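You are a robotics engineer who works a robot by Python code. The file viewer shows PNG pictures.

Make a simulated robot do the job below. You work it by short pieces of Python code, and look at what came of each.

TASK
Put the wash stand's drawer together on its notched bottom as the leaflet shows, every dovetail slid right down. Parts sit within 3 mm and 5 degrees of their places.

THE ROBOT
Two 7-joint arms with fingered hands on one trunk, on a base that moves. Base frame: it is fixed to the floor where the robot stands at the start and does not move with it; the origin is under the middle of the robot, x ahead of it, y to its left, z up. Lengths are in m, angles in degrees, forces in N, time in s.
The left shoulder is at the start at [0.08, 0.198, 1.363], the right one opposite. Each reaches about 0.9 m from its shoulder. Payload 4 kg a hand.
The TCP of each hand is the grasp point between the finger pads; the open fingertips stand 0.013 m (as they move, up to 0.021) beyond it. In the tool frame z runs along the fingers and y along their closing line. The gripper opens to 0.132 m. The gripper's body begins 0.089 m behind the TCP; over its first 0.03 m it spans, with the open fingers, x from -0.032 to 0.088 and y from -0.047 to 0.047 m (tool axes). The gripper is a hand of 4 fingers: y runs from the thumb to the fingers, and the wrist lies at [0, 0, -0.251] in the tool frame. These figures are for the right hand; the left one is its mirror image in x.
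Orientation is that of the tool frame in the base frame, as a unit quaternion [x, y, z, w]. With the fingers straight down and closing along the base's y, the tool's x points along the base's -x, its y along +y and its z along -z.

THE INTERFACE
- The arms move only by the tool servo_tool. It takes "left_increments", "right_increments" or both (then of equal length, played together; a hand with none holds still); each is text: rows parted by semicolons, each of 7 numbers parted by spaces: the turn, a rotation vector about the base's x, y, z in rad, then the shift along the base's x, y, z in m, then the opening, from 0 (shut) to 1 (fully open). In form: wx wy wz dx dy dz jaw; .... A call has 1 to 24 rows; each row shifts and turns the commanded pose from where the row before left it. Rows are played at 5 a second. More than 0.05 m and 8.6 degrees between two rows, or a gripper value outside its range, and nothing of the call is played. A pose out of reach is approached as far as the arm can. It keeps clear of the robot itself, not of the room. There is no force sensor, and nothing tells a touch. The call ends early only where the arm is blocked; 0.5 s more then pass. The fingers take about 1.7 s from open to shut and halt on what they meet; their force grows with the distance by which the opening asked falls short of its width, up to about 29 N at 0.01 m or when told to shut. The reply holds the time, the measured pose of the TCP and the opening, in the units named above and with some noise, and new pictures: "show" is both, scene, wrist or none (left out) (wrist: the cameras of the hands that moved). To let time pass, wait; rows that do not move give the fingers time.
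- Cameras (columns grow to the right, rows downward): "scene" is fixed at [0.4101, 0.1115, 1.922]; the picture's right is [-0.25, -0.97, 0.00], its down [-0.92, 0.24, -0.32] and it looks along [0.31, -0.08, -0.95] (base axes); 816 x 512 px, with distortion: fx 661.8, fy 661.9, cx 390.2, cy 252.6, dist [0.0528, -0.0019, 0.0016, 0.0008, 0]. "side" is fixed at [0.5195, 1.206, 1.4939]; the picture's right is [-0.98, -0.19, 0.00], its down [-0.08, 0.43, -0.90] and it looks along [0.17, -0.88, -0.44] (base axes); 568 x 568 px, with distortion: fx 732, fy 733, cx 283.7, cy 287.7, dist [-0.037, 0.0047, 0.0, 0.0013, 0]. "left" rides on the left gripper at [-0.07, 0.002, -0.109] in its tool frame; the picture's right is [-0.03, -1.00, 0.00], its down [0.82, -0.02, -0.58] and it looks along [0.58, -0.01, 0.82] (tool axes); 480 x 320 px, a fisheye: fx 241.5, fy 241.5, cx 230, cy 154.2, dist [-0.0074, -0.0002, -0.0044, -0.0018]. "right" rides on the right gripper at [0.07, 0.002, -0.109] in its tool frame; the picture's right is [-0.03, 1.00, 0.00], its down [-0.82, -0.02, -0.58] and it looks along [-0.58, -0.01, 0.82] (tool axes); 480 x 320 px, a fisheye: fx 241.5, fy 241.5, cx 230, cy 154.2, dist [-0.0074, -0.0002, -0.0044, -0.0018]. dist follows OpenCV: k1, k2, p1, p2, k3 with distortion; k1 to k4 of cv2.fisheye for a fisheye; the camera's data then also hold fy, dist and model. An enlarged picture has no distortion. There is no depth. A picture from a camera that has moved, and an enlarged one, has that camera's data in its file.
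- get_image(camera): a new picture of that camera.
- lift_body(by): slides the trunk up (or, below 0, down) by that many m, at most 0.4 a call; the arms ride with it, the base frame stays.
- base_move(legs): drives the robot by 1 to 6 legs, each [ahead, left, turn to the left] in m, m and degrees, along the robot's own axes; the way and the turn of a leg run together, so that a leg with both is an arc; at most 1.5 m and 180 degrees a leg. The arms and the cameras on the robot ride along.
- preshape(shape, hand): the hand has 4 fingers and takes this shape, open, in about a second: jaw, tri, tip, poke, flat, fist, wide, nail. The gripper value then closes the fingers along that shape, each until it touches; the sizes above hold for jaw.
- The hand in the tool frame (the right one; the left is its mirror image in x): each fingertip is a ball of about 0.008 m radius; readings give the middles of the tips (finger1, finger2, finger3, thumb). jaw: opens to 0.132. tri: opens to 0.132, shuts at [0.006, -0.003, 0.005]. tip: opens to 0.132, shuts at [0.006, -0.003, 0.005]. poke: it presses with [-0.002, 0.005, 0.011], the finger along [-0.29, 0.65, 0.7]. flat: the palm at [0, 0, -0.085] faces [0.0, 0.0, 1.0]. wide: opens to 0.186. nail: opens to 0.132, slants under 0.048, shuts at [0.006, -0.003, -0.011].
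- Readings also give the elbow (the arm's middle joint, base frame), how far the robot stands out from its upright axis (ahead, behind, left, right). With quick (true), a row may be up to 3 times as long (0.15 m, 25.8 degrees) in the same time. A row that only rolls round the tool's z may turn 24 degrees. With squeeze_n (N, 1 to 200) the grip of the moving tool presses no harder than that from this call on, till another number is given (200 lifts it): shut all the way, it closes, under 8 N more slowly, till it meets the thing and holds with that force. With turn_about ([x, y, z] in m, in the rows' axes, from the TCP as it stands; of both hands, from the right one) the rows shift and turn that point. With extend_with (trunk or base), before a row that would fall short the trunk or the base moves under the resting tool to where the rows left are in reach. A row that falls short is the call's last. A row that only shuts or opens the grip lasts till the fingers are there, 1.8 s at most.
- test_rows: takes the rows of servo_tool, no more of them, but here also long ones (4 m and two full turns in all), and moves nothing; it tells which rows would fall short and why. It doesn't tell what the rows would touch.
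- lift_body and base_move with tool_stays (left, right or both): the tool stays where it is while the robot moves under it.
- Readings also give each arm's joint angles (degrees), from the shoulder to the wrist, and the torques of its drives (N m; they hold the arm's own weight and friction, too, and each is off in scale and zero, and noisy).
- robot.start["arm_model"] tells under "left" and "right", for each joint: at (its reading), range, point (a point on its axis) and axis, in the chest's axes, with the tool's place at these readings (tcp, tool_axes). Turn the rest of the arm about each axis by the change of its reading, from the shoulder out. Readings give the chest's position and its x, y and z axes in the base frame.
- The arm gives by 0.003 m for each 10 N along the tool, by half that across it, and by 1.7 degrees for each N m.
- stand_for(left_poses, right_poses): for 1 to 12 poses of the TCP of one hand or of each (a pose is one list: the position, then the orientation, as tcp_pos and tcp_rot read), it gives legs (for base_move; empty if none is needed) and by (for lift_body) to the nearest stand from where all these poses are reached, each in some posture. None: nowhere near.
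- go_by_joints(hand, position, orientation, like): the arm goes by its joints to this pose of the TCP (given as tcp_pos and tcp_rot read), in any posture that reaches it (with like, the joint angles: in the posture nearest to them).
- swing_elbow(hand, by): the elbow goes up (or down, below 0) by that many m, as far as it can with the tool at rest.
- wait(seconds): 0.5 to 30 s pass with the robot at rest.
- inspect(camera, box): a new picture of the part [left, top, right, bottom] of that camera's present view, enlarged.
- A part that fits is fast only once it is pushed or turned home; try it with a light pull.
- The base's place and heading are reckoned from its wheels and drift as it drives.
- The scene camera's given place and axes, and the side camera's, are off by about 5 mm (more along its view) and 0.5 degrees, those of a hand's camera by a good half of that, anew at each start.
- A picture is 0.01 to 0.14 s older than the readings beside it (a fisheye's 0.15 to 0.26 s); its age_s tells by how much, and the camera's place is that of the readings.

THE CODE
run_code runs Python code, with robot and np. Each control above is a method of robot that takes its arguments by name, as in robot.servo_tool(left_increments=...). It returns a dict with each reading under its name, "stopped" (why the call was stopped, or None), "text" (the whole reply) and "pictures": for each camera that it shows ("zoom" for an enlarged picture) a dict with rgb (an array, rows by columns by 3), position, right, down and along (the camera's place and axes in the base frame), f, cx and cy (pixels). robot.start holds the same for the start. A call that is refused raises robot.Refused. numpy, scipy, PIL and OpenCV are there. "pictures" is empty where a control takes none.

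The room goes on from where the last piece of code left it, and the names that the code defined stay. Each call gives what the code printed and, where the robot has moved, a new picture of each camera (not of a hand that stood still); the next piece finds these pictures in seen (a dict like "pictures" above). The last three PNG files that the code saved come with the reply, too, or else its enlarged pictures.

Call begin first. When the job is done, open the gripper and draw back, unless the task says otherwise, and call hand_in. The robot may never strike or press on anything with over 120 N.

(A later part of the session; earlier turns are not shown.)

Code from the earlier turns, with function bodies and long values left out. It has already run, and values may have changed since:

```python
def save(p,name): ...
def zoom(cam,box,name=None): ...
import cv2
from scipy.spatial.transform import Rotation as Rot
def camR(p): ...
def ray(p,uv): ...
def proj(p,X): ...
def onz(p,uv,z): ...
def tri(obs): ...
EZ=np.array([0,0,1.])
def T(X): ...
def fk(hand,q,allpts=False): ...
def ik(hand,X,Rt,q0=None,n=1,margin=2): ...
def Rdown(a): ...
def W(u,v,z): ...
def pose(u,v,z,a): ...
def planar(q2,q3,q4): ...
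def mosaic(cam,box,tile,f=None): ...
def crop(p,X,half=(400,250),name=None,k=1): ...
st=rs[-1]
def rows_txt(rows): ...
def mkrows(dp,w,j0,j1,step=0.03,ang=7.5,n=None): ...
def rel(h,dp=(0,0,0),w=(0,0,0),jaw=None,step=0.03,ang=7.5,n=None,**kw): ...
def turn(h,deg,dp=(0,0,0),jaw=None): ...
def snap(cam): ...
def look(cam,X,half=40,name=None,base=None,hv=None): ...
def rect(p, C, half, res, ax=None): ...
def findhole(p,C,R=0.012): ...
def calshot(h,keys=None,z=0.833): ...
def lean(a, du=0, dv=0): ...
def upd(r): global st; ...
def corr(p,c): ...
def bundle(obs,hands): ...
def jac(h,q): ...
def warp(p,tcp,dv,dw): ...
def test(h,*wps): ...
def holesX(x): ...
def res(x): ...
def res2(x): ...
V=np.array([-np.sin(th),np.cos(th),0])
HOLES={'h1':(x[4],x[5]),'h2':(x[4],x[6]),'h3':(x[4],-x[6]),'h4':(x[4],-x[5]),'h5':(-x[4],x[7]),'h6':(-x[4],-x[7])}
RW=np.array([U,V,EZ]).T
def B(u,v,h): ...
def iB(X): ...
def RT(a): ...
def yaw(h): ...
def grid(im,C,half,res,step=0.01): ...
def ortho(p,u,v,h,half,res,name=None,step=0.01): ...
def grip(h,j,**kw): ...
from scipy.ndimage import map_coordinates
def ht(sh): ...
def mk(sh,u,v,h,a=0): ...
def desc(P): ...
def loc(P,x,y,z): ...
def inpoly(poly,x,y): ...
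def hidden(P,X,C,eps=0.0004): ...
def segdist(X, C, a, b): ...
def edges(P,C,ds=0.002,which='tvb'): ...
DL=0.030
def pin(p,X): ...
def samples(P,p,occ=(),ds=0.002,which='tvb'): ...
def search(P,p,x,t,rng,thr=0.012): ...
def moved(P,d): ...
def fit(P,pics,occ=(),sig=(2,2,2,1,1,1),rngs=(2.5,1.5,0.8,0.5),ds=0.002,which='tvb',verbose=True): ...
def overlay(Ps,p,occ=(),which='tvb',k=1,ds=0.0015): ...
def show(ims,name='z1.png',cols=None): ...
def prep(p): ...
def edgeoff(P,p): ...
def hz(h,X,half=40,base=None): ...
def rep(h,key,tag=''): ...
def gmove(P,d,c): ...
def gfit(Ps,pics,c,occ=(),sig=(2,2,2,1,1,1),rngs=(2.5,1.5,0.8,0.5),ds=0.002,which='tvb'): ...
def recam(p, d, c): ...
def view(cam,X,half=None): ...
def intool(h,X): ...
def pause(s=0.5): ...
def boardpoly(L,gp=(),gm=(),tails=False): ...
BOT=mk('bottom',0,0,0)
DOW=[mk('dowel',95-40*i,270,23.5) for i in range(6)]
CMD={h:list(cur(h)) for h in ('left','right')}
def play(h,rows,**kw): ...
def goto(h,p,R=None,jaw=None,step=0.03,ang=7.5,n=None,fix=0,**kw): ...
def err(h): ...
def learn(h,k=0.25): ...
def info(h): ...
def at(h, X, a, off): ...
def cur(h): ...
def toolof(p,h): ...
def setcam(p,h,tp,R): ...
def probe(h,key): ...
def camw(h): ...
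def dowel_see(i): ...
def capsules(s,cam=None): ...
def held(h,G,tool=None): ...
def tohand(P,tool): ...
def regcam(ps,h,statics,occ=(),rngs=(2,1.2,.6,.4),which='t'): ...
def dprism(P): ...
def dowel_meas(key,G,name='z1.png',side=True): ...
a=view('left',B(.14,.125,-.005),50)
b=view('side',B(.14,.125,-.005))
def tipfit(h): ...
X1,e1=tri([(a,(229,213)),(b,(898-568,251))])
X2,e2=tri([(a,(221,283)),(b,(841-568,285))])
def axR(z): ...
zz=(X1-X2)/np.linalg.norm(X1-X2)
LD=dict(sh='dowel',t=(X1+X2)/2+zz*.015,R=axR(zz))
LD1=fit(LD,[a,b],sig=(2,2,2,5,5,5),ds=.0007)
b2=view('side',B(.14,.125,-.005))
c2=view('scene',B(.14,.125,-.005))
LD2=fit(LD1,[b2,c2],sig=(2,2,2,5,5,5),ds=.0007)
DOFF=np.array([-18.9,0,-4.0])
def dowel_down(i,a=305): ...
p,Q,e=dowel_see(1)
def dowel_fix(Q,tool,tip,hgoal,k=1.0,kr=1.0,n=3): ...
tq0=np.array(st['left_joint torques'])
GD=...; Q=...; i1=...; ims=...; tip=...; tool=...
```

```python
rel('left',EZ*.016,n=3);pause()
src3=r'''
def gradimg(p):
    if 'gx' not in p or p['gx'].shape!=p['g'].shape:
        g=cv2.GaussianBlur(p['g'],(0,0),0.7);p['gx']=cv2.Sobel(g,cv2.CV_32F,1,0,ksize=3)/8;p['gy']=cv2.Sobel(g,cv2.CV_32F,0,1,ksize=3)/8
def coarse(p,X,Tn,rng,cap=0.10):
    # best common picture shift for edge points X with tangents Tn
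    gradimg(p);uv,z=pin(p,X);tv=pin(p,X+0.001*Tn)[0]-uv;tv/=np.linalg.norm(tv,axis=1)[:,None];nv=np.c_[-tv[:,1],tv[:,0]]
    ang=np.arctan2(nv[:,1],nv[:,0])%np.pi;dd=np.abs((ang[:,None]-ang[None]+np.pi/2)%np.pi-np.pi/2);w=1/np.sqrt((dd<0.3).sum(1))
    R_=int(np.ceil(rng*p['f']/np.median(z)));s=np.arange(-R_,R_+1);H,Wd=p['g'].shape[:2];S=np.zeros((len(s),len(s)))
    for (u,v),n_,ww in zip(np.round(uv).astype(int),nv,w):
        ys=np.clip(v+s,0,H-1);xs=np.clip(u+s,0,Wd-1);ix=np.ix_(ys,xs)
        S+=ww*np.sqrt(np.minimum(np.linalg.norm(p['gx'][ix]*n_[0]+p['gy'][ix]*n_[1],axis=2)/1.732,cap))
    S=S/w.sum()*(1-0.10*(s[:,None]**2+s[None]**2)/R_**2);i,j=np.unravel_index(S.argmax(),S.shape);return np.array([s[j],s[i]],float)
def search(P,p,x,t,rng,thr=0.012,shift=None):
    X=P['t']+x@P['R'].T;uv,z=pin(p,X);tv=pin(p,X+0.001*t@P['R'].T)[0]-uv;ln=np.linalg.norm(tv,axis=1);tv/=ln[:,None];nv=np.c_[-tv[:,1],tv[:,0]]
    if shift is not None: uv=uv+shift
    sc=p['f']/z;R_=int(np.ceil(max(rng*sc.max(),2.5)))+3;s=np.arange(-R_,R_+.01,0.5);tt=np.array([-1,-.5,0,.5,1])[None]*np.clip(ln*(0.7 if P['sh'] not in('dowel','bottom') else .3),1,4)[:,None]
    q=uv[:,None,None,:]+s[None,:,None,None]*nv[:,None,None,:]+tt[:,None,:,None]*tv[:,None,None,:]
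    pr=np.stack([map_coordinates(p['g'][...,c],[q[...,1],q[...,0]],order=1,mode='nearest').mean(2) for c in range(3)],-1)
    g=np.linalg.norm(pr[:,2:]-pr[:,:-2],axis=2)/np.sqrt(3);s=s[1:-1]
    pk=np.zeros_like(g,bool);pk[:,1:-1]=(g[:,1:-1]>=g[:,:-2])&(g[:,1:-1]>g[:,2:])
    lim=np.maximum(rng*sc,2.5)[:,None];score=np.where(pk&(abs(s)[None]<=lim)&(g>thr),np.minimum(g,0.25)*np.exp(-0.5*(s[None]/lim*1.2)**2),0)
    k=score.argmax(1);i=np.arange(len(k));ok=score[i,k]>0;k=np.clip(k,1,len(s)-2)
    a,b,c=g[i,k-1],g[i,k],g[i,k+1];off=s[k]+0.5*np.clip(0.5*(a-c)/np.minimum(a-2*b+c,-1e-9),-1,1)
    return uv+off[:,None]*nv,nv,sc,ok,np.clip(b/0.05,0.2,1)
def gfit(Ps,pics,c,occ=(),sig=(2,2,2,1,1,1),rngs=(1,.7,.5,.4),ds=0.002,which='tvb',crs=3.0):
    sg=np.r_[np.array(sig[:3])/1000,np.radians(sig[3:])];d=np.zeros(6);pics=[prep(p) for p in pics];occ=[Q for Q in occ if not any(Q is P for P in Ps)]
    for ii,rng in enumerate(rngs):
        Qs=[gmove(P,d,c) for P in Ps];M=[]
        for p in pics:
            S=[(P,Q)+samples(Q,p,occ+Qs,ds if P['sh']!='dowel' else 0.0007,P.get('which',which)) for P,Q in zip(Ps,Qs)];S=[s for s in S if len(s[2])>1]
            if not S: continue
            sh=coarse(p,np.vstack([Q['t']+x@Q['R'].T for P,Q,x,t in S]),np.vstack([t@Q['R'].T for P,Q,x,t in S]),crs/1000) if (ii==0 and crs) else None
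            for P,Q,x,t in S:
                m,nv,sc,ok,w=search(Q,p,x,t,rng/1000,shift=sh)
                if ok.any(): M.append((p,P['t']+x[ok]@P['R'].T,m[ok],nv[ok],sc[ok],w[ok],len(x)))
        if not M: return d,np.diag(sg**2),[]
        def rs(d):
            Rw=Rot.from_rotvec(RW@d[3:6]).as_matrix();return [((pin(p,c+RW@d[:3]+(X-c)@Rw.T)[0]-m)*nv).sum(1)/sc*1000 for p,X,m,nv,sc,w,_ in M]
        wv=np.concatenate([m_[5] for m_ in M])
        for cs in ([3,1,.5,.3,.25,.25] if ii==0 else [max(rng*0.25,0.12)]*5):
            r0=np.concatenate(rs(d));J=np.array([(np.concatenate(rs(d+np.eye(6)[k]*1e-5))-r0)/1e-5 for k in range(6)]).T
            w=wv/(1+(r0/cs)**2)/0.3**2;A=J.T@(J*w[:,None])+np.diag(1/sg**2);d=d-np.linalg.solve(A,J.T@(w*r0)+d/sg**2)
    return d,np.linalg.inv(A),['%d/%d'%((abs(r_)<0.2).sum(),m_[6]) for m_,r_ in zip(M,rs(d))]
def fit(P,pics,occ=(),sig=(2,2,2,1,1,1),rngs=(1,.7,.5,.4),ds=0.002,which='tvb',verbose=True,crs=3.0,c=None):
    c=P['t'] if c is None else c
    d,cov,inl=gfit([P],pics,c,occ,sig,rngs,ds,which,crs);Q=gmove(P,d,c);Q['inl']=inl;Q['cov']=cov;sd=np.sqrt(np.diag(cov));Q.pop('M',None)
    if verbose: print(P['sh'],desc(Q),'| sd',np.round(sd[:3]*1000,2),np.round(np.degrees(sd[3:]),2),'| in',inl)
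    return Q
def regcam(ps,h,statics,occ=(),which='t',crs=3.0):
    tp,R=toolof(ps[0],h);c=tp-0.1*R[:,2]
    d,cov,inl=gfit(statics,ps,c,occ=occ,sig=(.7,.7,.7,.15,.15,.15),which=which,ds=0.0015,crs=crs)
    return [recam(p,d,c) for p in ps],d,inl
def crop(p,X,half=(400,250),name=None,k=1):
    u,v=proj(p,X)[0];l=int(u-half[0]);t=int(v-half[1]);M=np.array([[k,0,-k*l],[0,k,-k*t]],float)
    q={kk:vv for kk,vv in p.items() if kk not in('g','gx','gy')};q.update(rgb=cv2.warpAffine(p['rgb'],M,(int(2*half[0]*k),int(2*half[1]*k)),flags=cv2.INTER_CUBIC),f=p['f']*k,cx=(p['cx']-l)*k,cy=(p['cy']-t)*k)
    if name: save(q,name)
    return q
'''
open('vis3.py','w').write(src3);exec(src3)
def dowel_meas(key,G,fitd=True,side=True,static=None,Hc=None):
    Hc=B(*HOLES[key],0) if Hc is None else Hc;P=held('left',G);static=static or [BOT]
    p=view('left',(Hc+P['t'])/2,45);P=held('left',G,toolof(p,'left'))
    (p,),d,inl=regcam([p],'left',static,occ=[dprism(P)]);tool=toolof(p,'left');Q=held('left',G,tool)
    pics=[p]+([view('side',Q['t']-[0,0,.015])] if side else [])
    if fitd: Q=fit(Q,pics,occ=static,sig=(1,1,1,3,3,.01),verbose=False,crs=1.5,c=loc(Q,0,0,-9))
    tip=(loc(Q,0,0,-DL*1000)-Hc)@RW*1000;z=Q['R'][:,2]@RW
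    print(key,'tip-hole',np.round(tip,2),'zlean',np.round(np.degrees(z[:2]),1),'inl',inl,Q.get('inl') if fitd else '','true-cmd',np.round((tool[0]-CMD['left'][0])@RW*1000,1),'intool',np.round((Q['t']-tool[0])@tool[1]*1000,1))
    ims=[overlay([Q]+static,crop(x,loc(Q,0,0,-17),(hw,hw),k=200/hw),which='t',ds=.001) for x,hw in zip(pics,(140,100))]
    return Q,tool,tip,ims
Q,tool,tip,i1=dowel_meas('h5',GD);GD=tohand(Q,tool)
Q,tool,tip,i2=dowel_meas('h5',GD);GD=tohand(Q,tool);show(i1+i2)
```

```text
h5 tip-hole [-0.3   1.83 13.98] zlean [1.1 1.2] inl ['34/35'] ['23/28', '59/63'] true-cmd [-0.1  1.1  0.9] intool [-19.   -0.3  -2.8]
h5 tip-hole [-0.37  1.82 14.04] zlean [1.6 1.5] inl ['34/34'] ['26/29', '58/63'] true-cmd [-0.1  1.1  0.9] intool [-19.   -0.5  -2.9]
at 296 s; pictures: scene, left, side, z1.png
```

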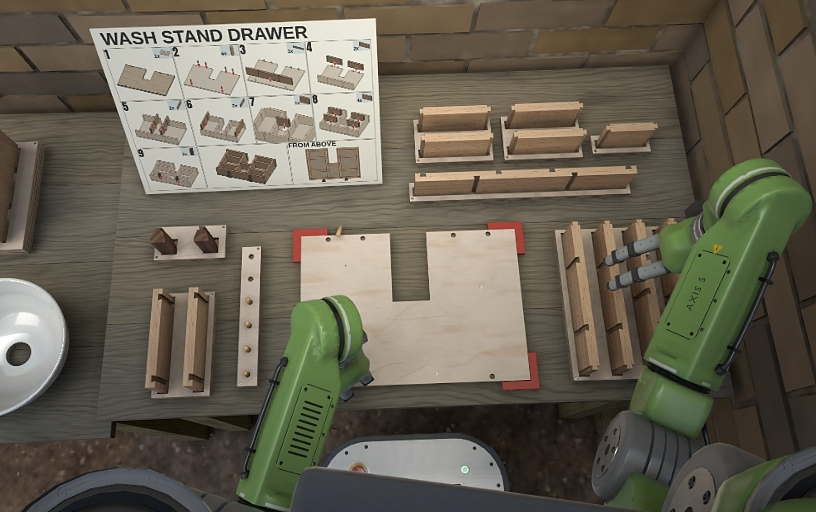

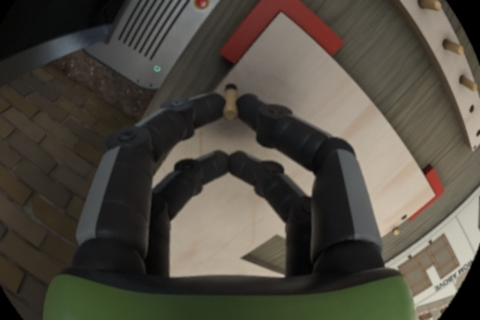

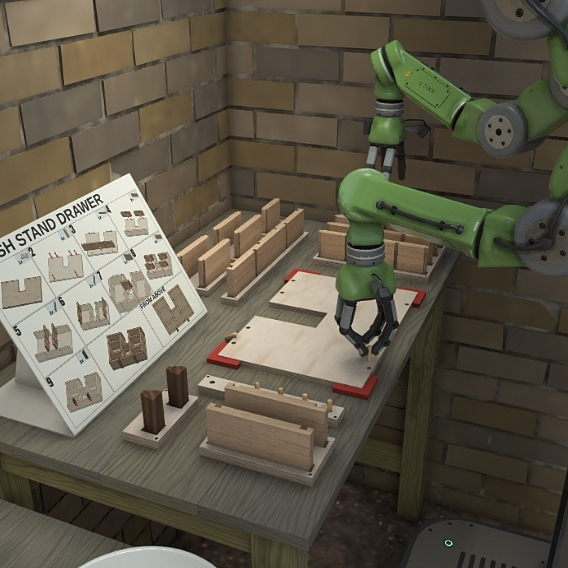

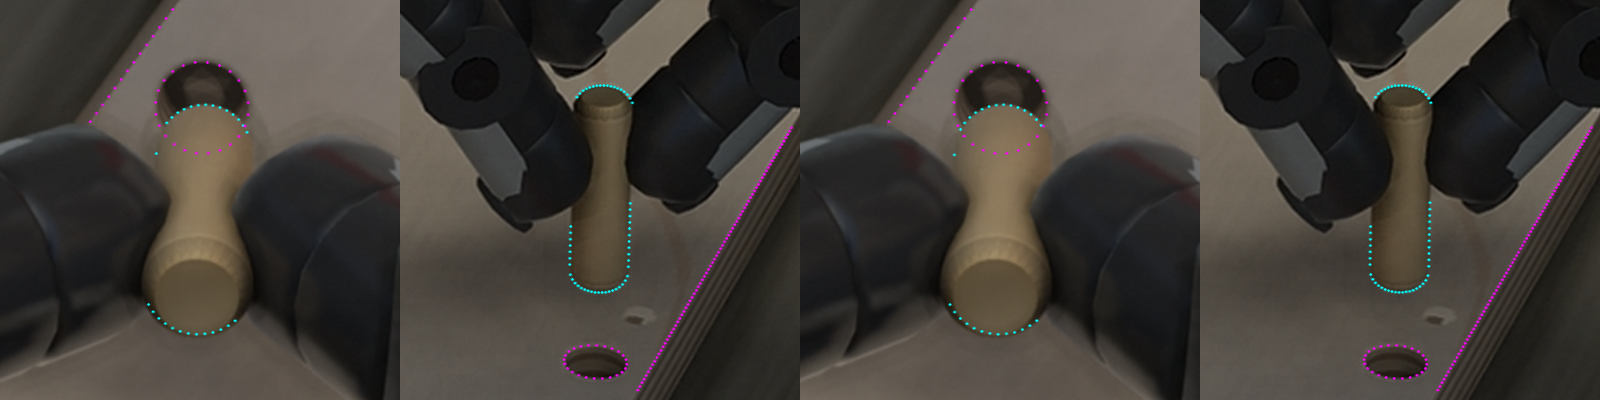

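```python
def force(h,tq0):
    # force on the hand (u,v,h) in N guessed from the change of the drive torques
    Jv,Jw=jac(h,st[h+'_joint angles']);dt=np.array(st[h+'_joint torques'])-tq0
    return -np.linalg.lstsq(Jv.T,dt,rcond=None)[0]@RW
def tq(h): return np.array(st[h+'_joint torques'])
dowel_fix(Q,tool,tip,3.5,kr=.5,n=5)
for k in range(5):
    Q,tool,tip,i1=dowel_meas('h5',GD,fitd=False)
    if np.hypot(*tip[:2])<.45: break
    dowel_fix(Q,tool,tip,tip[2],k=.7,kr=0,n=1)
ims=list(i1);tq0=tq('left')
for dz in [tip[2]+1,2,2]:
    rel('left',-EZ*dz/1000,n=2);pause();Q,tool,tip,i1=dowel_meas('h5',GD,fitd=False);F=force('left',tq0);print('F',np.round(F,1));ims+=i1
    if F[2]>3: break
show(ims[0::2]+ims[1::2],cols=len(ims)//2)
```

```text
h5 tip-hole [0.68 0.28 3.8 ] zlean [0.7 1.1] inl ['31/31']  true-cmd [0.5 1.5 1.3] intool [-19.   -0.5  -2.9]
h5 tip-hole [0.74 0.26 3.81] zlean [0.7 1.1] inl ['31/31']  true-cmd [1.  1.7 1.3] intool [-19.   -0.5  -2.9]
h5 tip-hole [-0.47  0.18  5.09] zlean [0.7 1. ] inl ['29/29']  true-cmd [0.4 1.8 2.5] intool [-19.   -0.5  -2.9]
h5 tip-hole [-0.5   0.2   5.07] zlean [0.7 1. ] inl ['29/29']  true-cmd [0.  1.9 2.5] intool [-19.   -0.5  -2.9]
h5 tip-hole [ 0.34 -0.32  3.98] zlean [0.6 1. ] inl ['31/31']  true-cmd [0.4 1.5 1.5] intool [-19.   -0.5  -2.9]
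h5 tip-hole [ 0.1  -1.38 -1.81] zlean [0.6 1. ] inl ['25/27']  true-cmd [0.5 0.2 0.6] intool [-19.   -0.5  -2.9]
F [0.3 0.3 0.1]
h5 tip-hole [ 0.48 -1.24 -2.75] zlean [0.6 0.9] inl ['27/29']  true-cmd [0.8 0.3 1.7] intool [-19.   -0.5  -2.9]
F [0.4 0.3 2.1]
h5 tip-hole [ 0.28 -0.9  -3.55] zlean [0.6 0.9] inl ['25/26']  true-cmd [0.6 0.7 2.9] intool [-19.   -0.5  -2.9]
F [-0.9  2.3  6.8]
at 305 s; pictures: scene, left, side, z1.png
```

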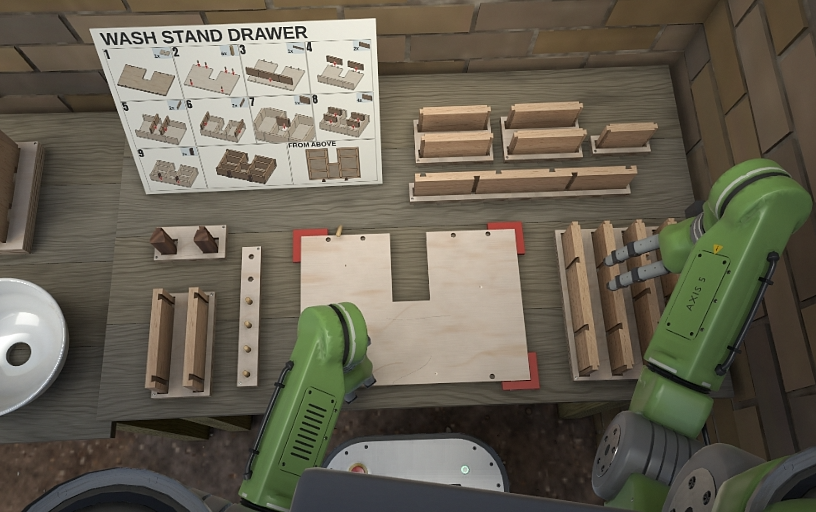

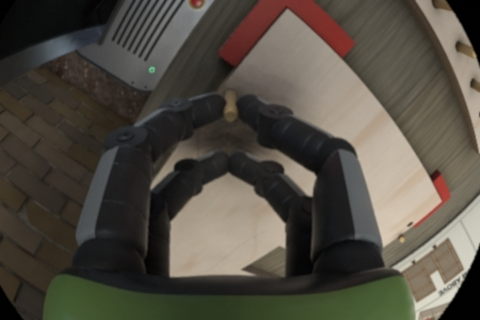

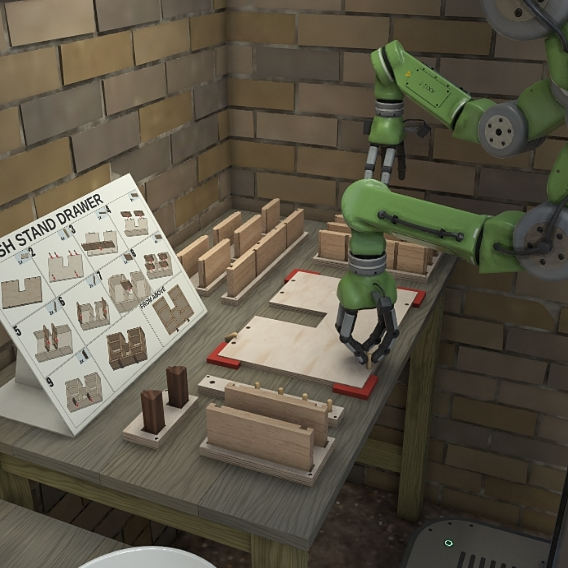

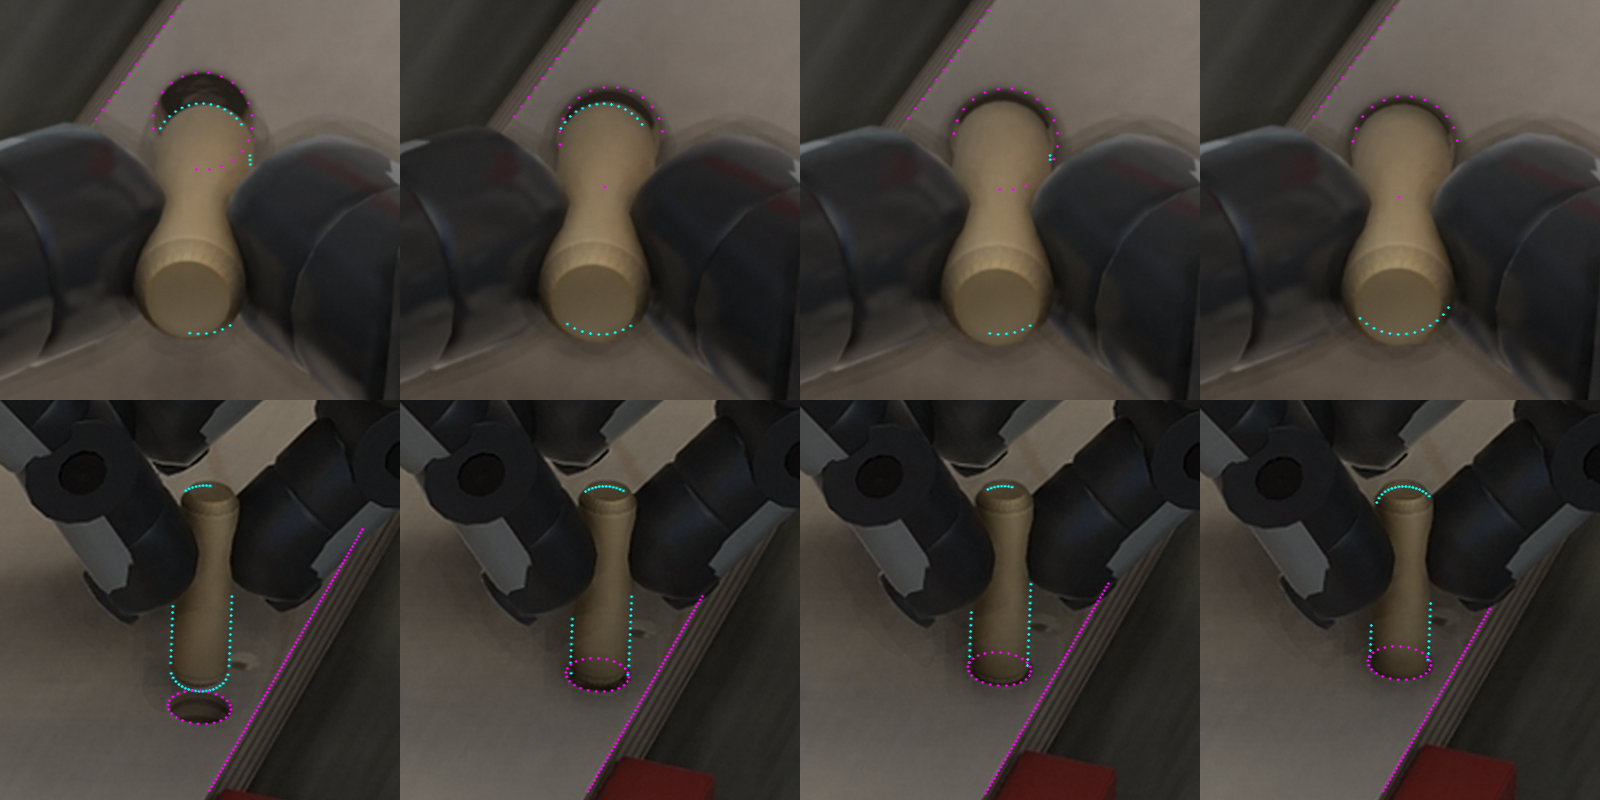

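```python
Q,tool,tip,ims=dowel_meas('h5',GD);print(np.round(force('left',tq0),1))
for d in [(0,.7),(-.6,0),(0,-.7),(.6,0)]:
    rel('left',RW@np.r_[d,0]/1000);pause();Q,tool,tip,i1=dowel_meas('h5',tohand(Q,tool));print(d,'F',np.round(force('left',tq0),1));ims+=i1
show(ims[0::2]+ims[1::2],cols=len(ims)//2)
```

```text
h5 tip-hole [ 0.42 -1.32 -2.64] zlean [0.9 1.4] inl ['25/26'] ['13/16', '34/42'] true-cmd [0.6 0.7 2.9] intool [-18.7  -0.7  -3.8]
[-0.9  2.3  6.8]
h5 tip-hole [ 0.21 -0.55 -3.21] zlean [0.9 1.8] inl ['21/21'] ['12/14', '31/40'] true-cmd [0.6 0.8 2.2] intool [-19.   -0.6  -3.9]
(0, 0.7) F [-0.4  0.1  4.6]
h5 tip-hole [ 0.31 -0.72 -3.16] zlean [-2.4  2.2] inl ['22/22'] ['11/15', '33/41'] true-cmd [0.3 0.4 1.3] intool [-19.8  -0.1  -4.8]
(-0.6, 0) F [0.3 0.8 4.7]
h5 tip-hole [ 0.37 -0.88 -3.18] zlean [-2.8  2.5] inl ['22/22'] ['13/16', '35/40'] true-cmd [0.3 1.1 1.2] intool [-19.8  -0.1  -4.9]
(0, -0.7) F [-0.   0.7  4.8]
h5 tip-hole [ 0.53 -1.55 -3.06] zlean [-1.5  3.1] inl ['27/28'] ['11/13', '32/40'] true-cmd [0.3 0.8 1.5] intool [-19.7  -0.2  -4.7]
(0.6, 0) F [-0.4  0.4  2.7]
at 309 s; pictures: scene, side, z1.png
```

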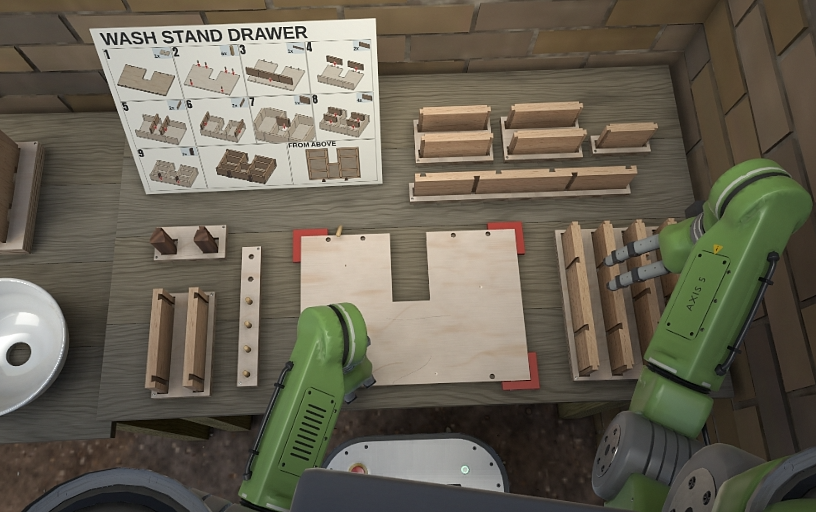

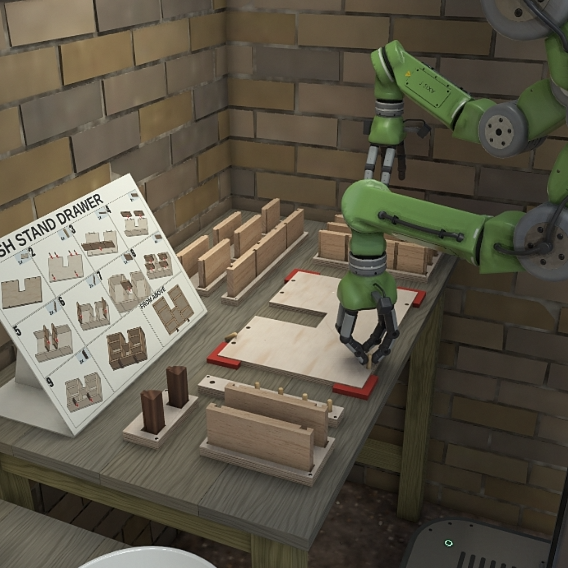

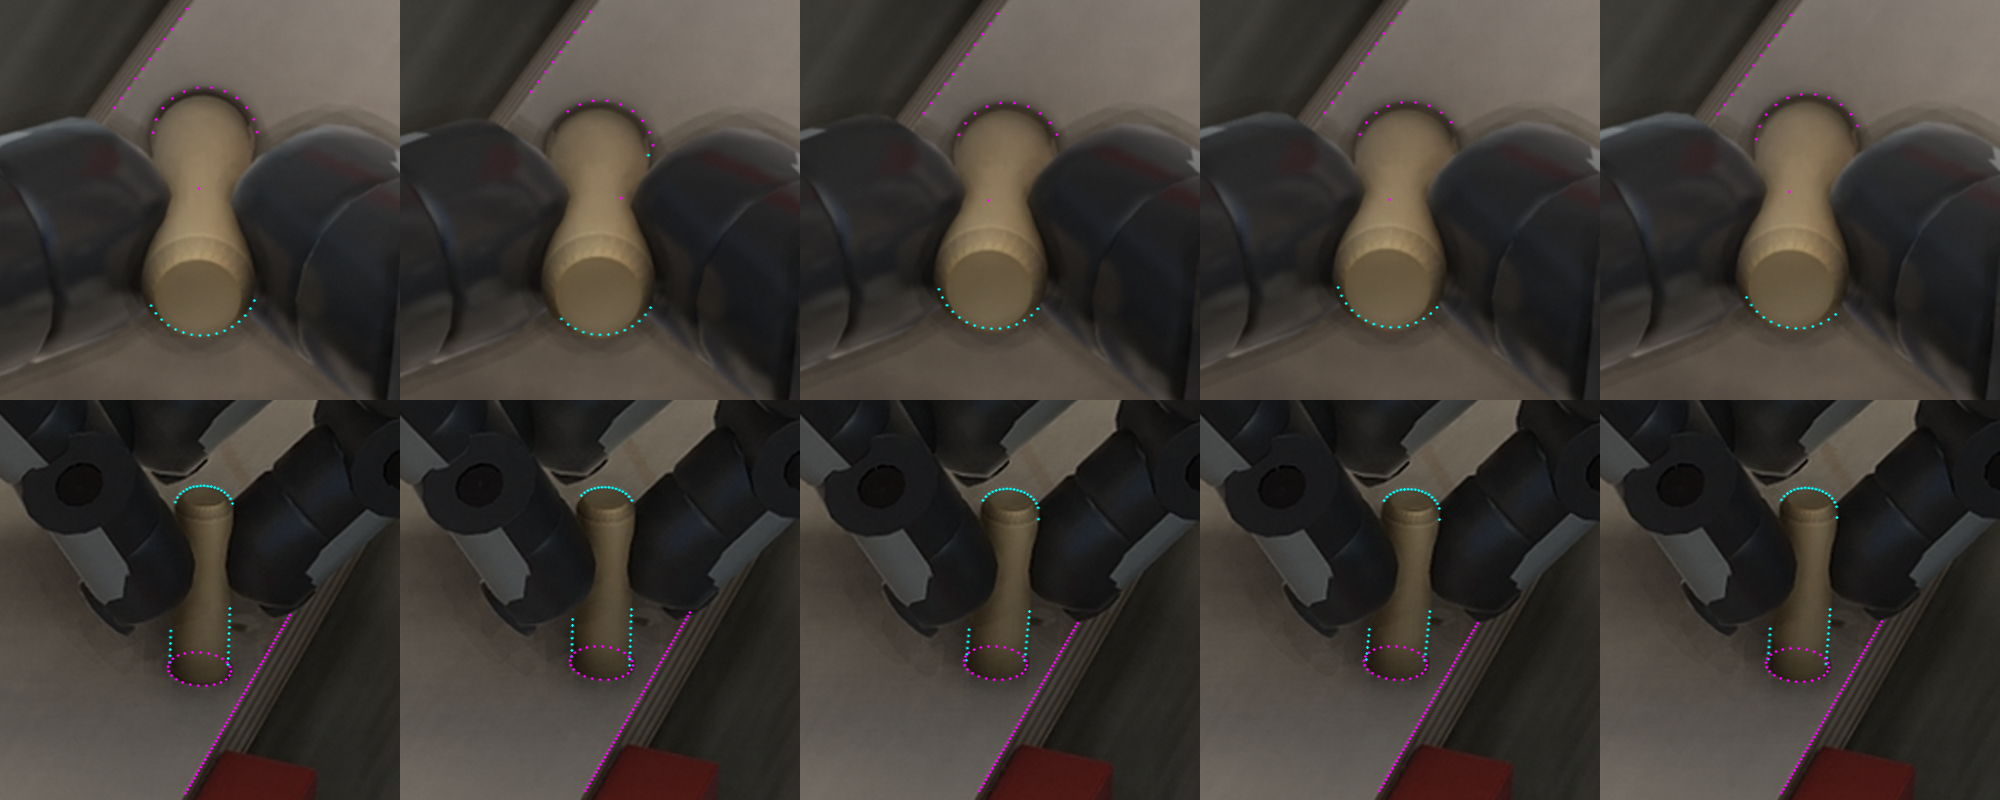

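```python
GD=tohand(Q,tool)
rel('left',EZ*.002);pause();Q,tool,tip,ims=dowel_meas('h5',GD);print('F',np.round(force('left',tq0),1))
rel('left',EZ*.003);pause();Q,tool,tip,i1=dowel_meas('h5',GD);print('F',np.round(force('left',tq0),1));ims+=i1
rel('left',EZ*.005);pause();Q,tool,tip,i1=dowel_meas('h5',GD);print('F',np.round(force('left',tq0),1));ims+=i1
show(ims[0::2]+ims[1::2],cols=len(ims)//2)
```

```text
h5 tip-hole [ 0.38 -0.85 -2.94] zlean [-1.8  2.7] inl ['25/25'] ['11/13', '31/44'] true-cmd [-0.1  1.6  1.1] intool [-19.3  -0.2  -3.2]
F [-0.3  0.1  0.4]
h5 tip-hole [-0.54  0.87  0.57] zlean [-0.7  1.5] inl ['23/23'] ['28/33', '48/66'] true-cmd [-0.2  2.1 -0. ] intool [-20.   -0.3  -4.9]
F [-0.3  0.4  0.6]
h5 tip-hole [0.08 0.09 5.59] zlean [-0.2  0.8] inl ['29/29'] ['28/30', '50/64'] true-cmd [0.4 1.6 1.3] intool [-19.2  -0.2  -3.6]
F [ 1.  -0.3 -1.6]
at 312 s; pictures: scene, left, side, z1.png
```

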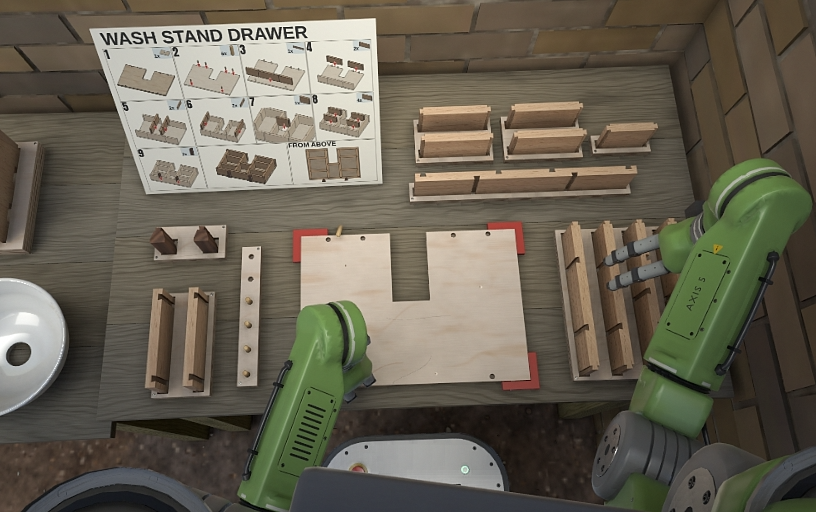

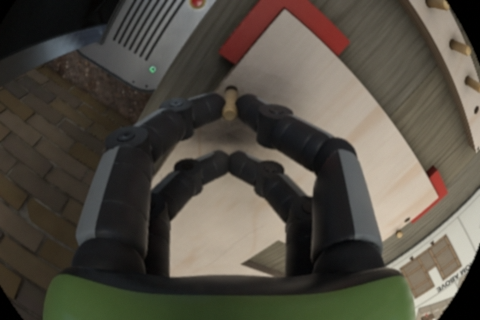

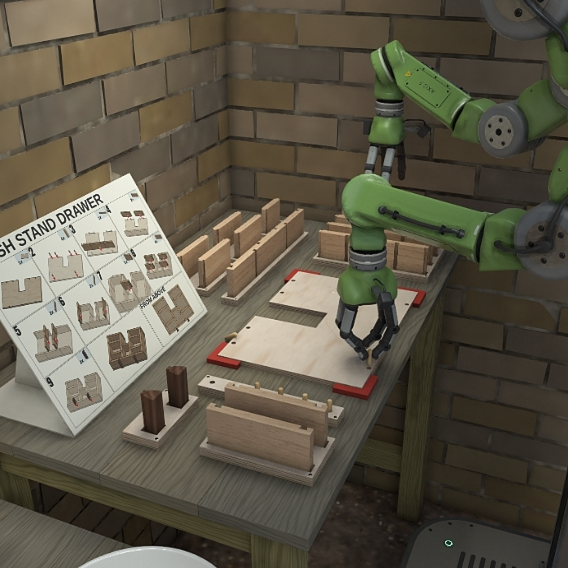

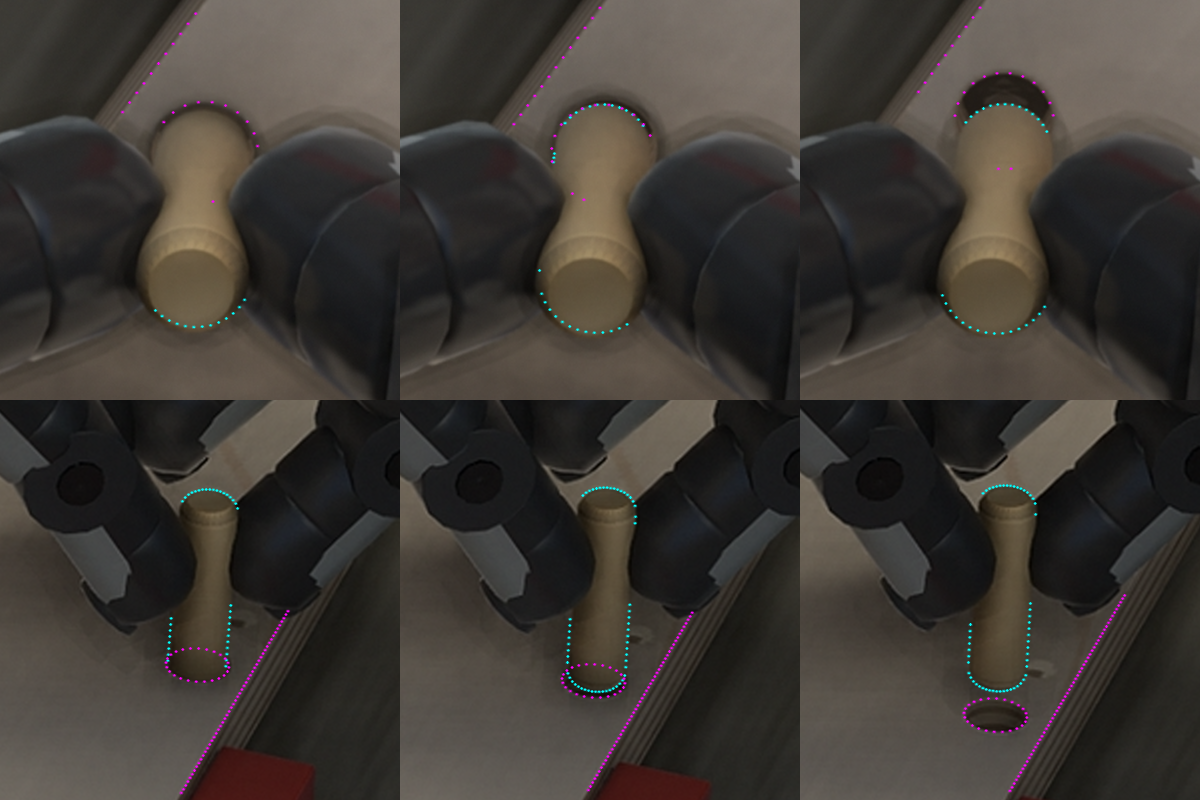

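```python
GD=tohand(Q,tool)
rel('left',RW@np.array([-tip[0]-.2,.7-tip[1],1.5-tip[2]])/1000,n=3);pause();tq0=tq('left');ims=[]
for dz in [0,2,1.5,1.5,1.5,1.5]:
    if dz: rel('left',-EZ*dz/1000,n=2);pause()
    Q,tool,tip,i1=dowel_meas('h5',GD);F=force('left',tq0);print('F',np.round(F,1));ims+=i1
    if F[2]>4: break
show([cv2.resize(i,(320,320)) for i in ims[0::2]+ims[1::2]],cols=len(ims)//2)
```

```text
h5 tip-hole [ 0.66 -0.19  0.66] zlean [-0.1  1.3] inl ['24/26'] ['22/24', '36/63'] true-cmd [ 1.3  0.6 -0.2] intool [-19.6  -0.4  -4.3]
F [0. 0. 0.]
h5 tip-hole [ 0.19 -0.71 -1.15] zlean [-0.2  1.3] inl ['26/26'] ['28/29', '35/51'] true-cmd [0.8 0.3 0.1] intool [-19.4  -0.2  -4.2]
F [-0.1  0.1 -0. ]
h5 tip-hole [ 0.18 -0.7  -1.79] zlean [-0.3  0.3] inl ['25/25'] ['24/25', '34/45'] true-cmd [0.6 0.2 1.3] intool [-19.   -0.1  -3.8]
F [-0.4  0.6  2. ]
h5 tip-hole [ 0.12 -0.05 -2.55] zlean [-1.2  1.4] inl ['16/16'] ['11/17', '32/42'] true-cmd [0.4 1.  1.4] intool [-19.5  -0.1  -4.5]
F [-0.4  0.7  3.4]
h5 tip-hole [ 0.37 -0.98 -3.44] zlean [-1.3  0.4] inl ['24/24'] ['12/14', '33/41'] true-cmd [0.4 0.3 2.7] intool [-18.8   0.1  -3.8]
F [-0.7  0.9  5.2]
at 318 s; pictures: scene, left, side, z1.png
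```

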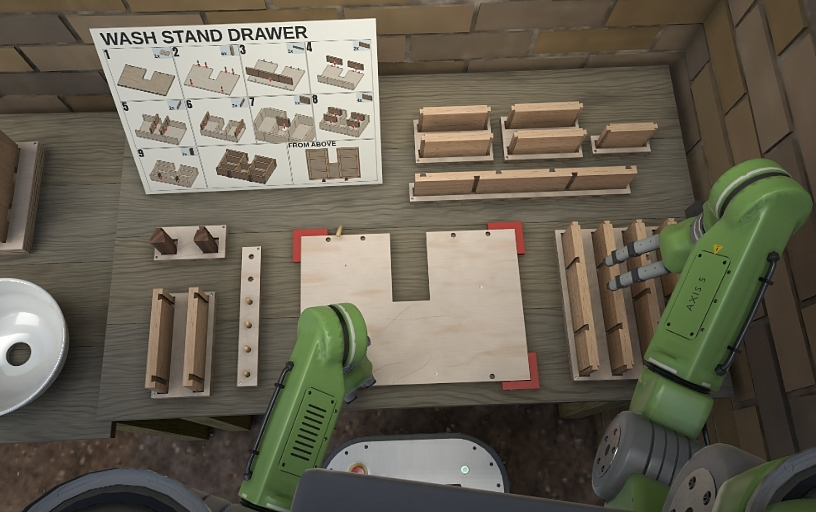

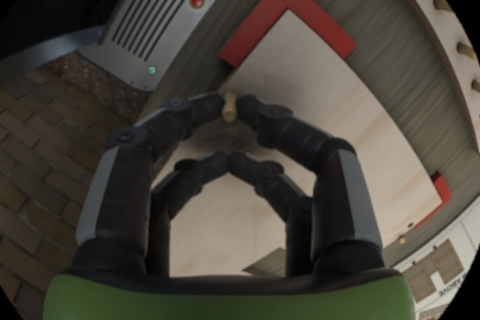

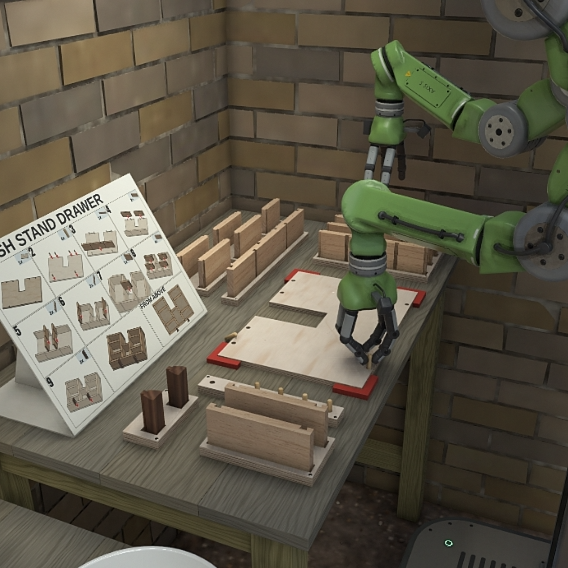

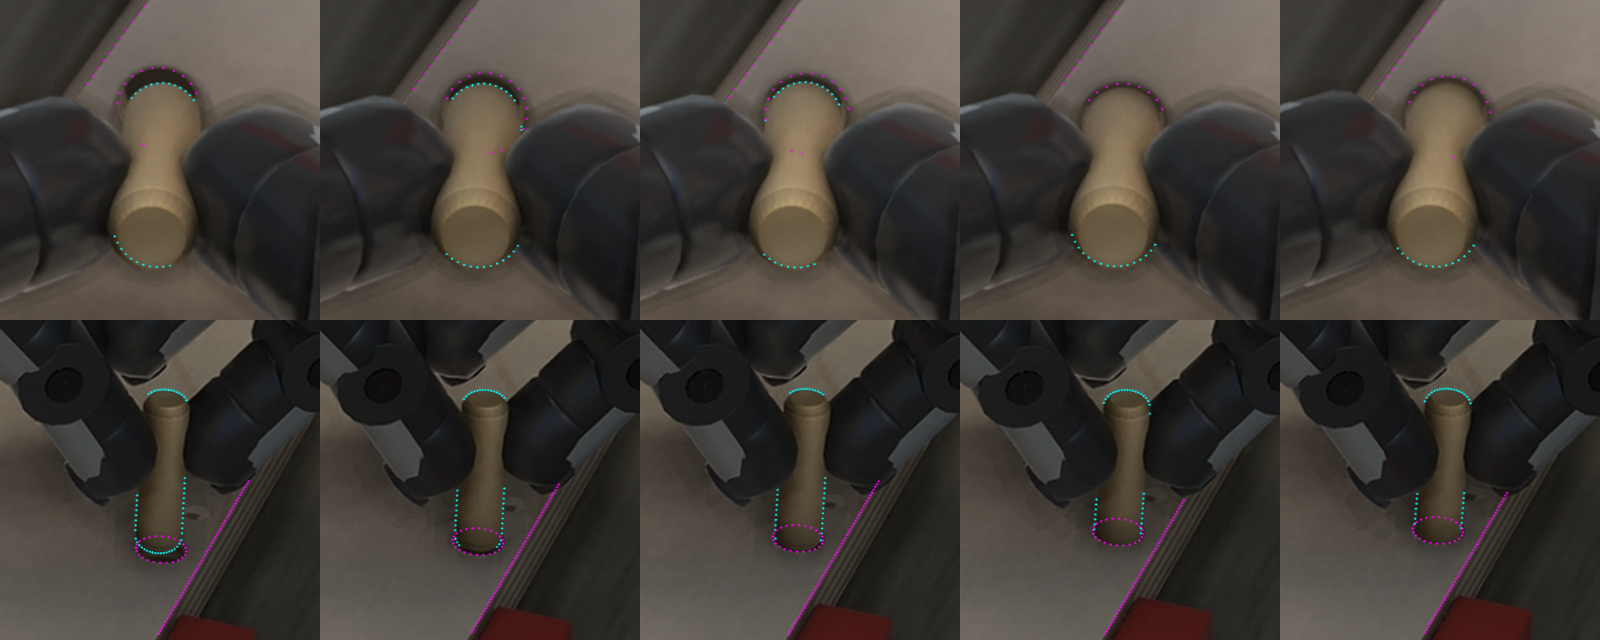

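```python
GD=tohand(Q,tool);ims=[]
for dz in [1.5,1.0]:
    rel('left',-EZ*dz/1000,n=2);pause();Q,tool,tip,i1=dowel_meas('h5',GD);GD=tohand(Q,tool);F=force('left',tq0);print('F',np.round(F,1));ims+=i1
    if F[2]>7: break
rel('left',EZ*F[2]*.0003,n=1);pause();print('F',np.round(force('left',tq0),1))
rel('left',jaw=.14,n=4);grip('left',.14);pause()
def stand_meas(key,top,cams=('left','side'),Hc=None,static=None):
    Hc=B(*HOLES[key],0) if Hc is None else Hc;static=static or [BOT];P=dict(sh='dowel',t=Hc+[0,0,top/1000],R=RW);pics=[]
    for c in cams:
        p=view(c,Hc+[0,0,.012],45 if c in('left','right') else None)
        if c in('left','right'): (p,),d,inl=regcam([p],c,static,occ=[dprism(P)])
        pics.append(p)
    Q=fit(P,pics,occ=static,sig=(.25,.25,4,3,3,.01),verbose=False,crs=4,c=Hc)
    print(key,'top',np.round((Q['t']-Hc)@RW*1000,2),'zlean',np.round(np.degrees((Q['R'][:,2]@RW)[:2]),1),Q['inl'])
    return Q,[overlay([Q]+static,crop(x,Hc+[0,0,.012],(hw,hw),k=200/hw),which='t',ds=.001) for x,c in zip(pics,cams) for hw in [140 if c in('left','right') else 100]]
Q,i1=stand_meas('h5',25);ims+=i1
show(ims[0::2]+ims[1::2],cols=len(ims)//2)
```

```text
h5 tip-hole [ 0.4  -1.05 -4.09] zlean [-1.   0.4] inl ['22/22'] ['11/14', '27/37'] true-cmd [0.3 0.4 3.8] intool [-18.5   0.   -3.5]
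F [-1.2  1.5  7.5]
F [-0.5  1.2  3.5]
h5 top [ 0.33 -2.61 24.98] zlean [ 1.  -5.4] ['53/83', '61/85']
at 322 s; pictures: scene, left, side, z1.png
```

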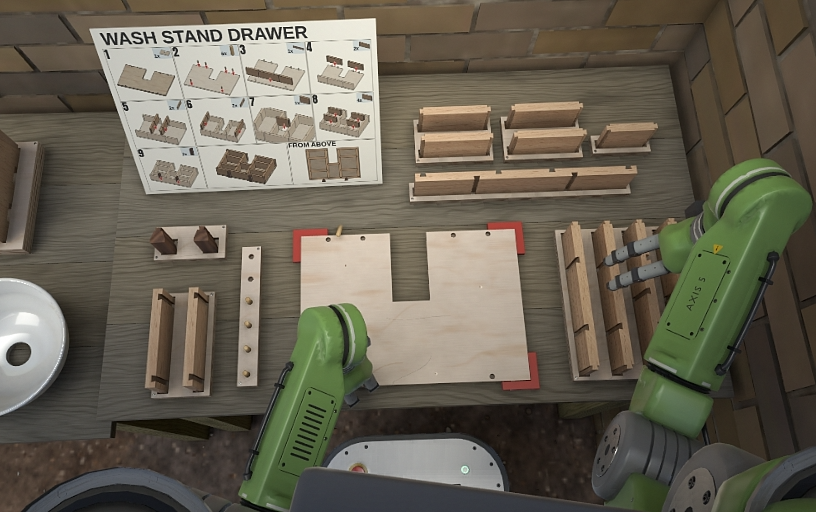

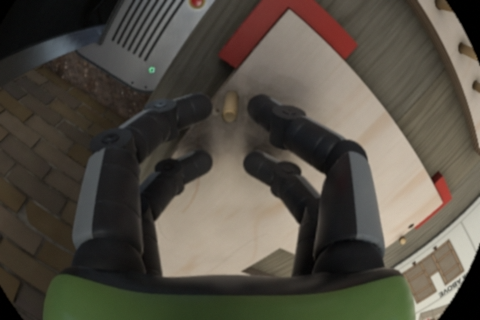

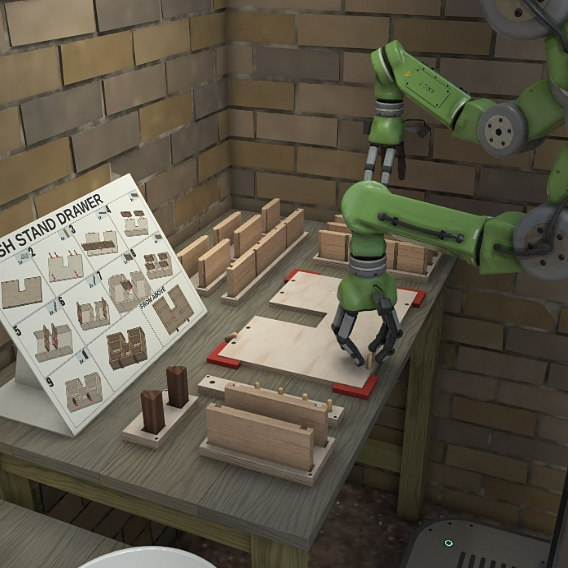

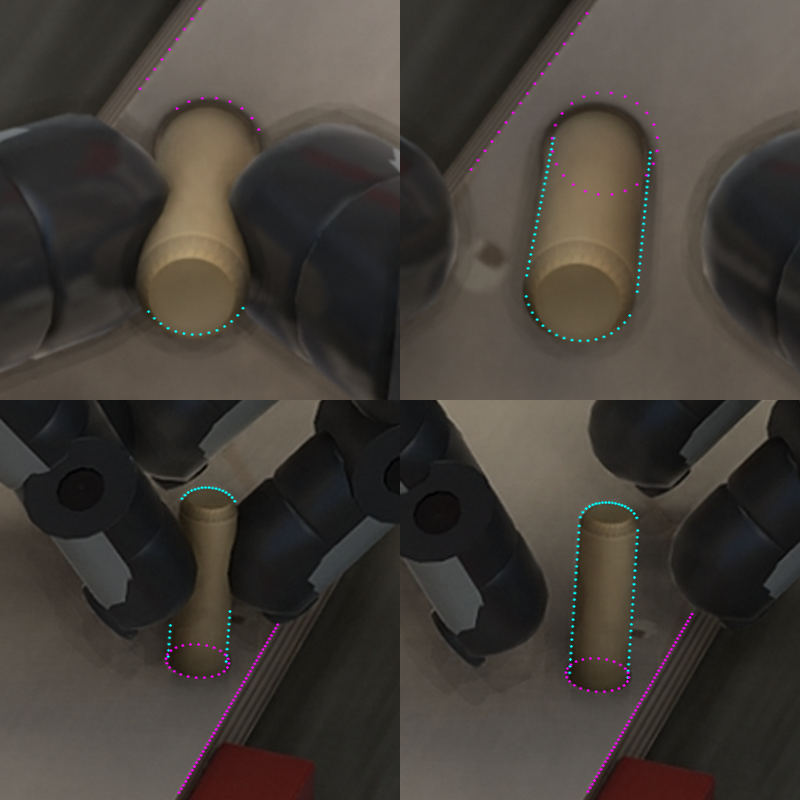

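```python
rel('left',EZ*.028,n=3);grip('left',0,squeeze_n=200)
Hc=B(*HOLES['h5'],0);POFF=np.array([-18.9,0.0,13.0])
goto('left',*at('left',Hc+[0,0,.031],305,POFF),n=3);pause();print(st['left_fingertips'])
def where(h,X,static,occ=()):
    p=view(h,X,60);(p,),d,inl=regcam([p],h,static,occ=occ);tool=toolof(p,h);return tool,p,inl
tool,p,inl=where('left',Hc,[BOT],[dprism(Q)]);print(inl,'hole in tool',(Hc+[0,0,.026]-tool[0])@tool[1]*1000,(tool[0]-CMD['left'][0])@RW*1000)
q=view('side',Hc+[0,0,.02]);show([overlay([BOT],p),q['rgb']])
```

```text
[[-0.0173, 0.0076, 0.0052], [0.0182, 0.0041, 0.0034], [0.0177, -0.0054, 0.0039], [-0.0182, -0.0023, 0.0042]]
['45/46'] hole in tool [-19.3791   0.5249  18.6997] [ 0.6387 -0.1181  0.718 ]
at 326 s; pictures: scene, left, side, z1.png
```

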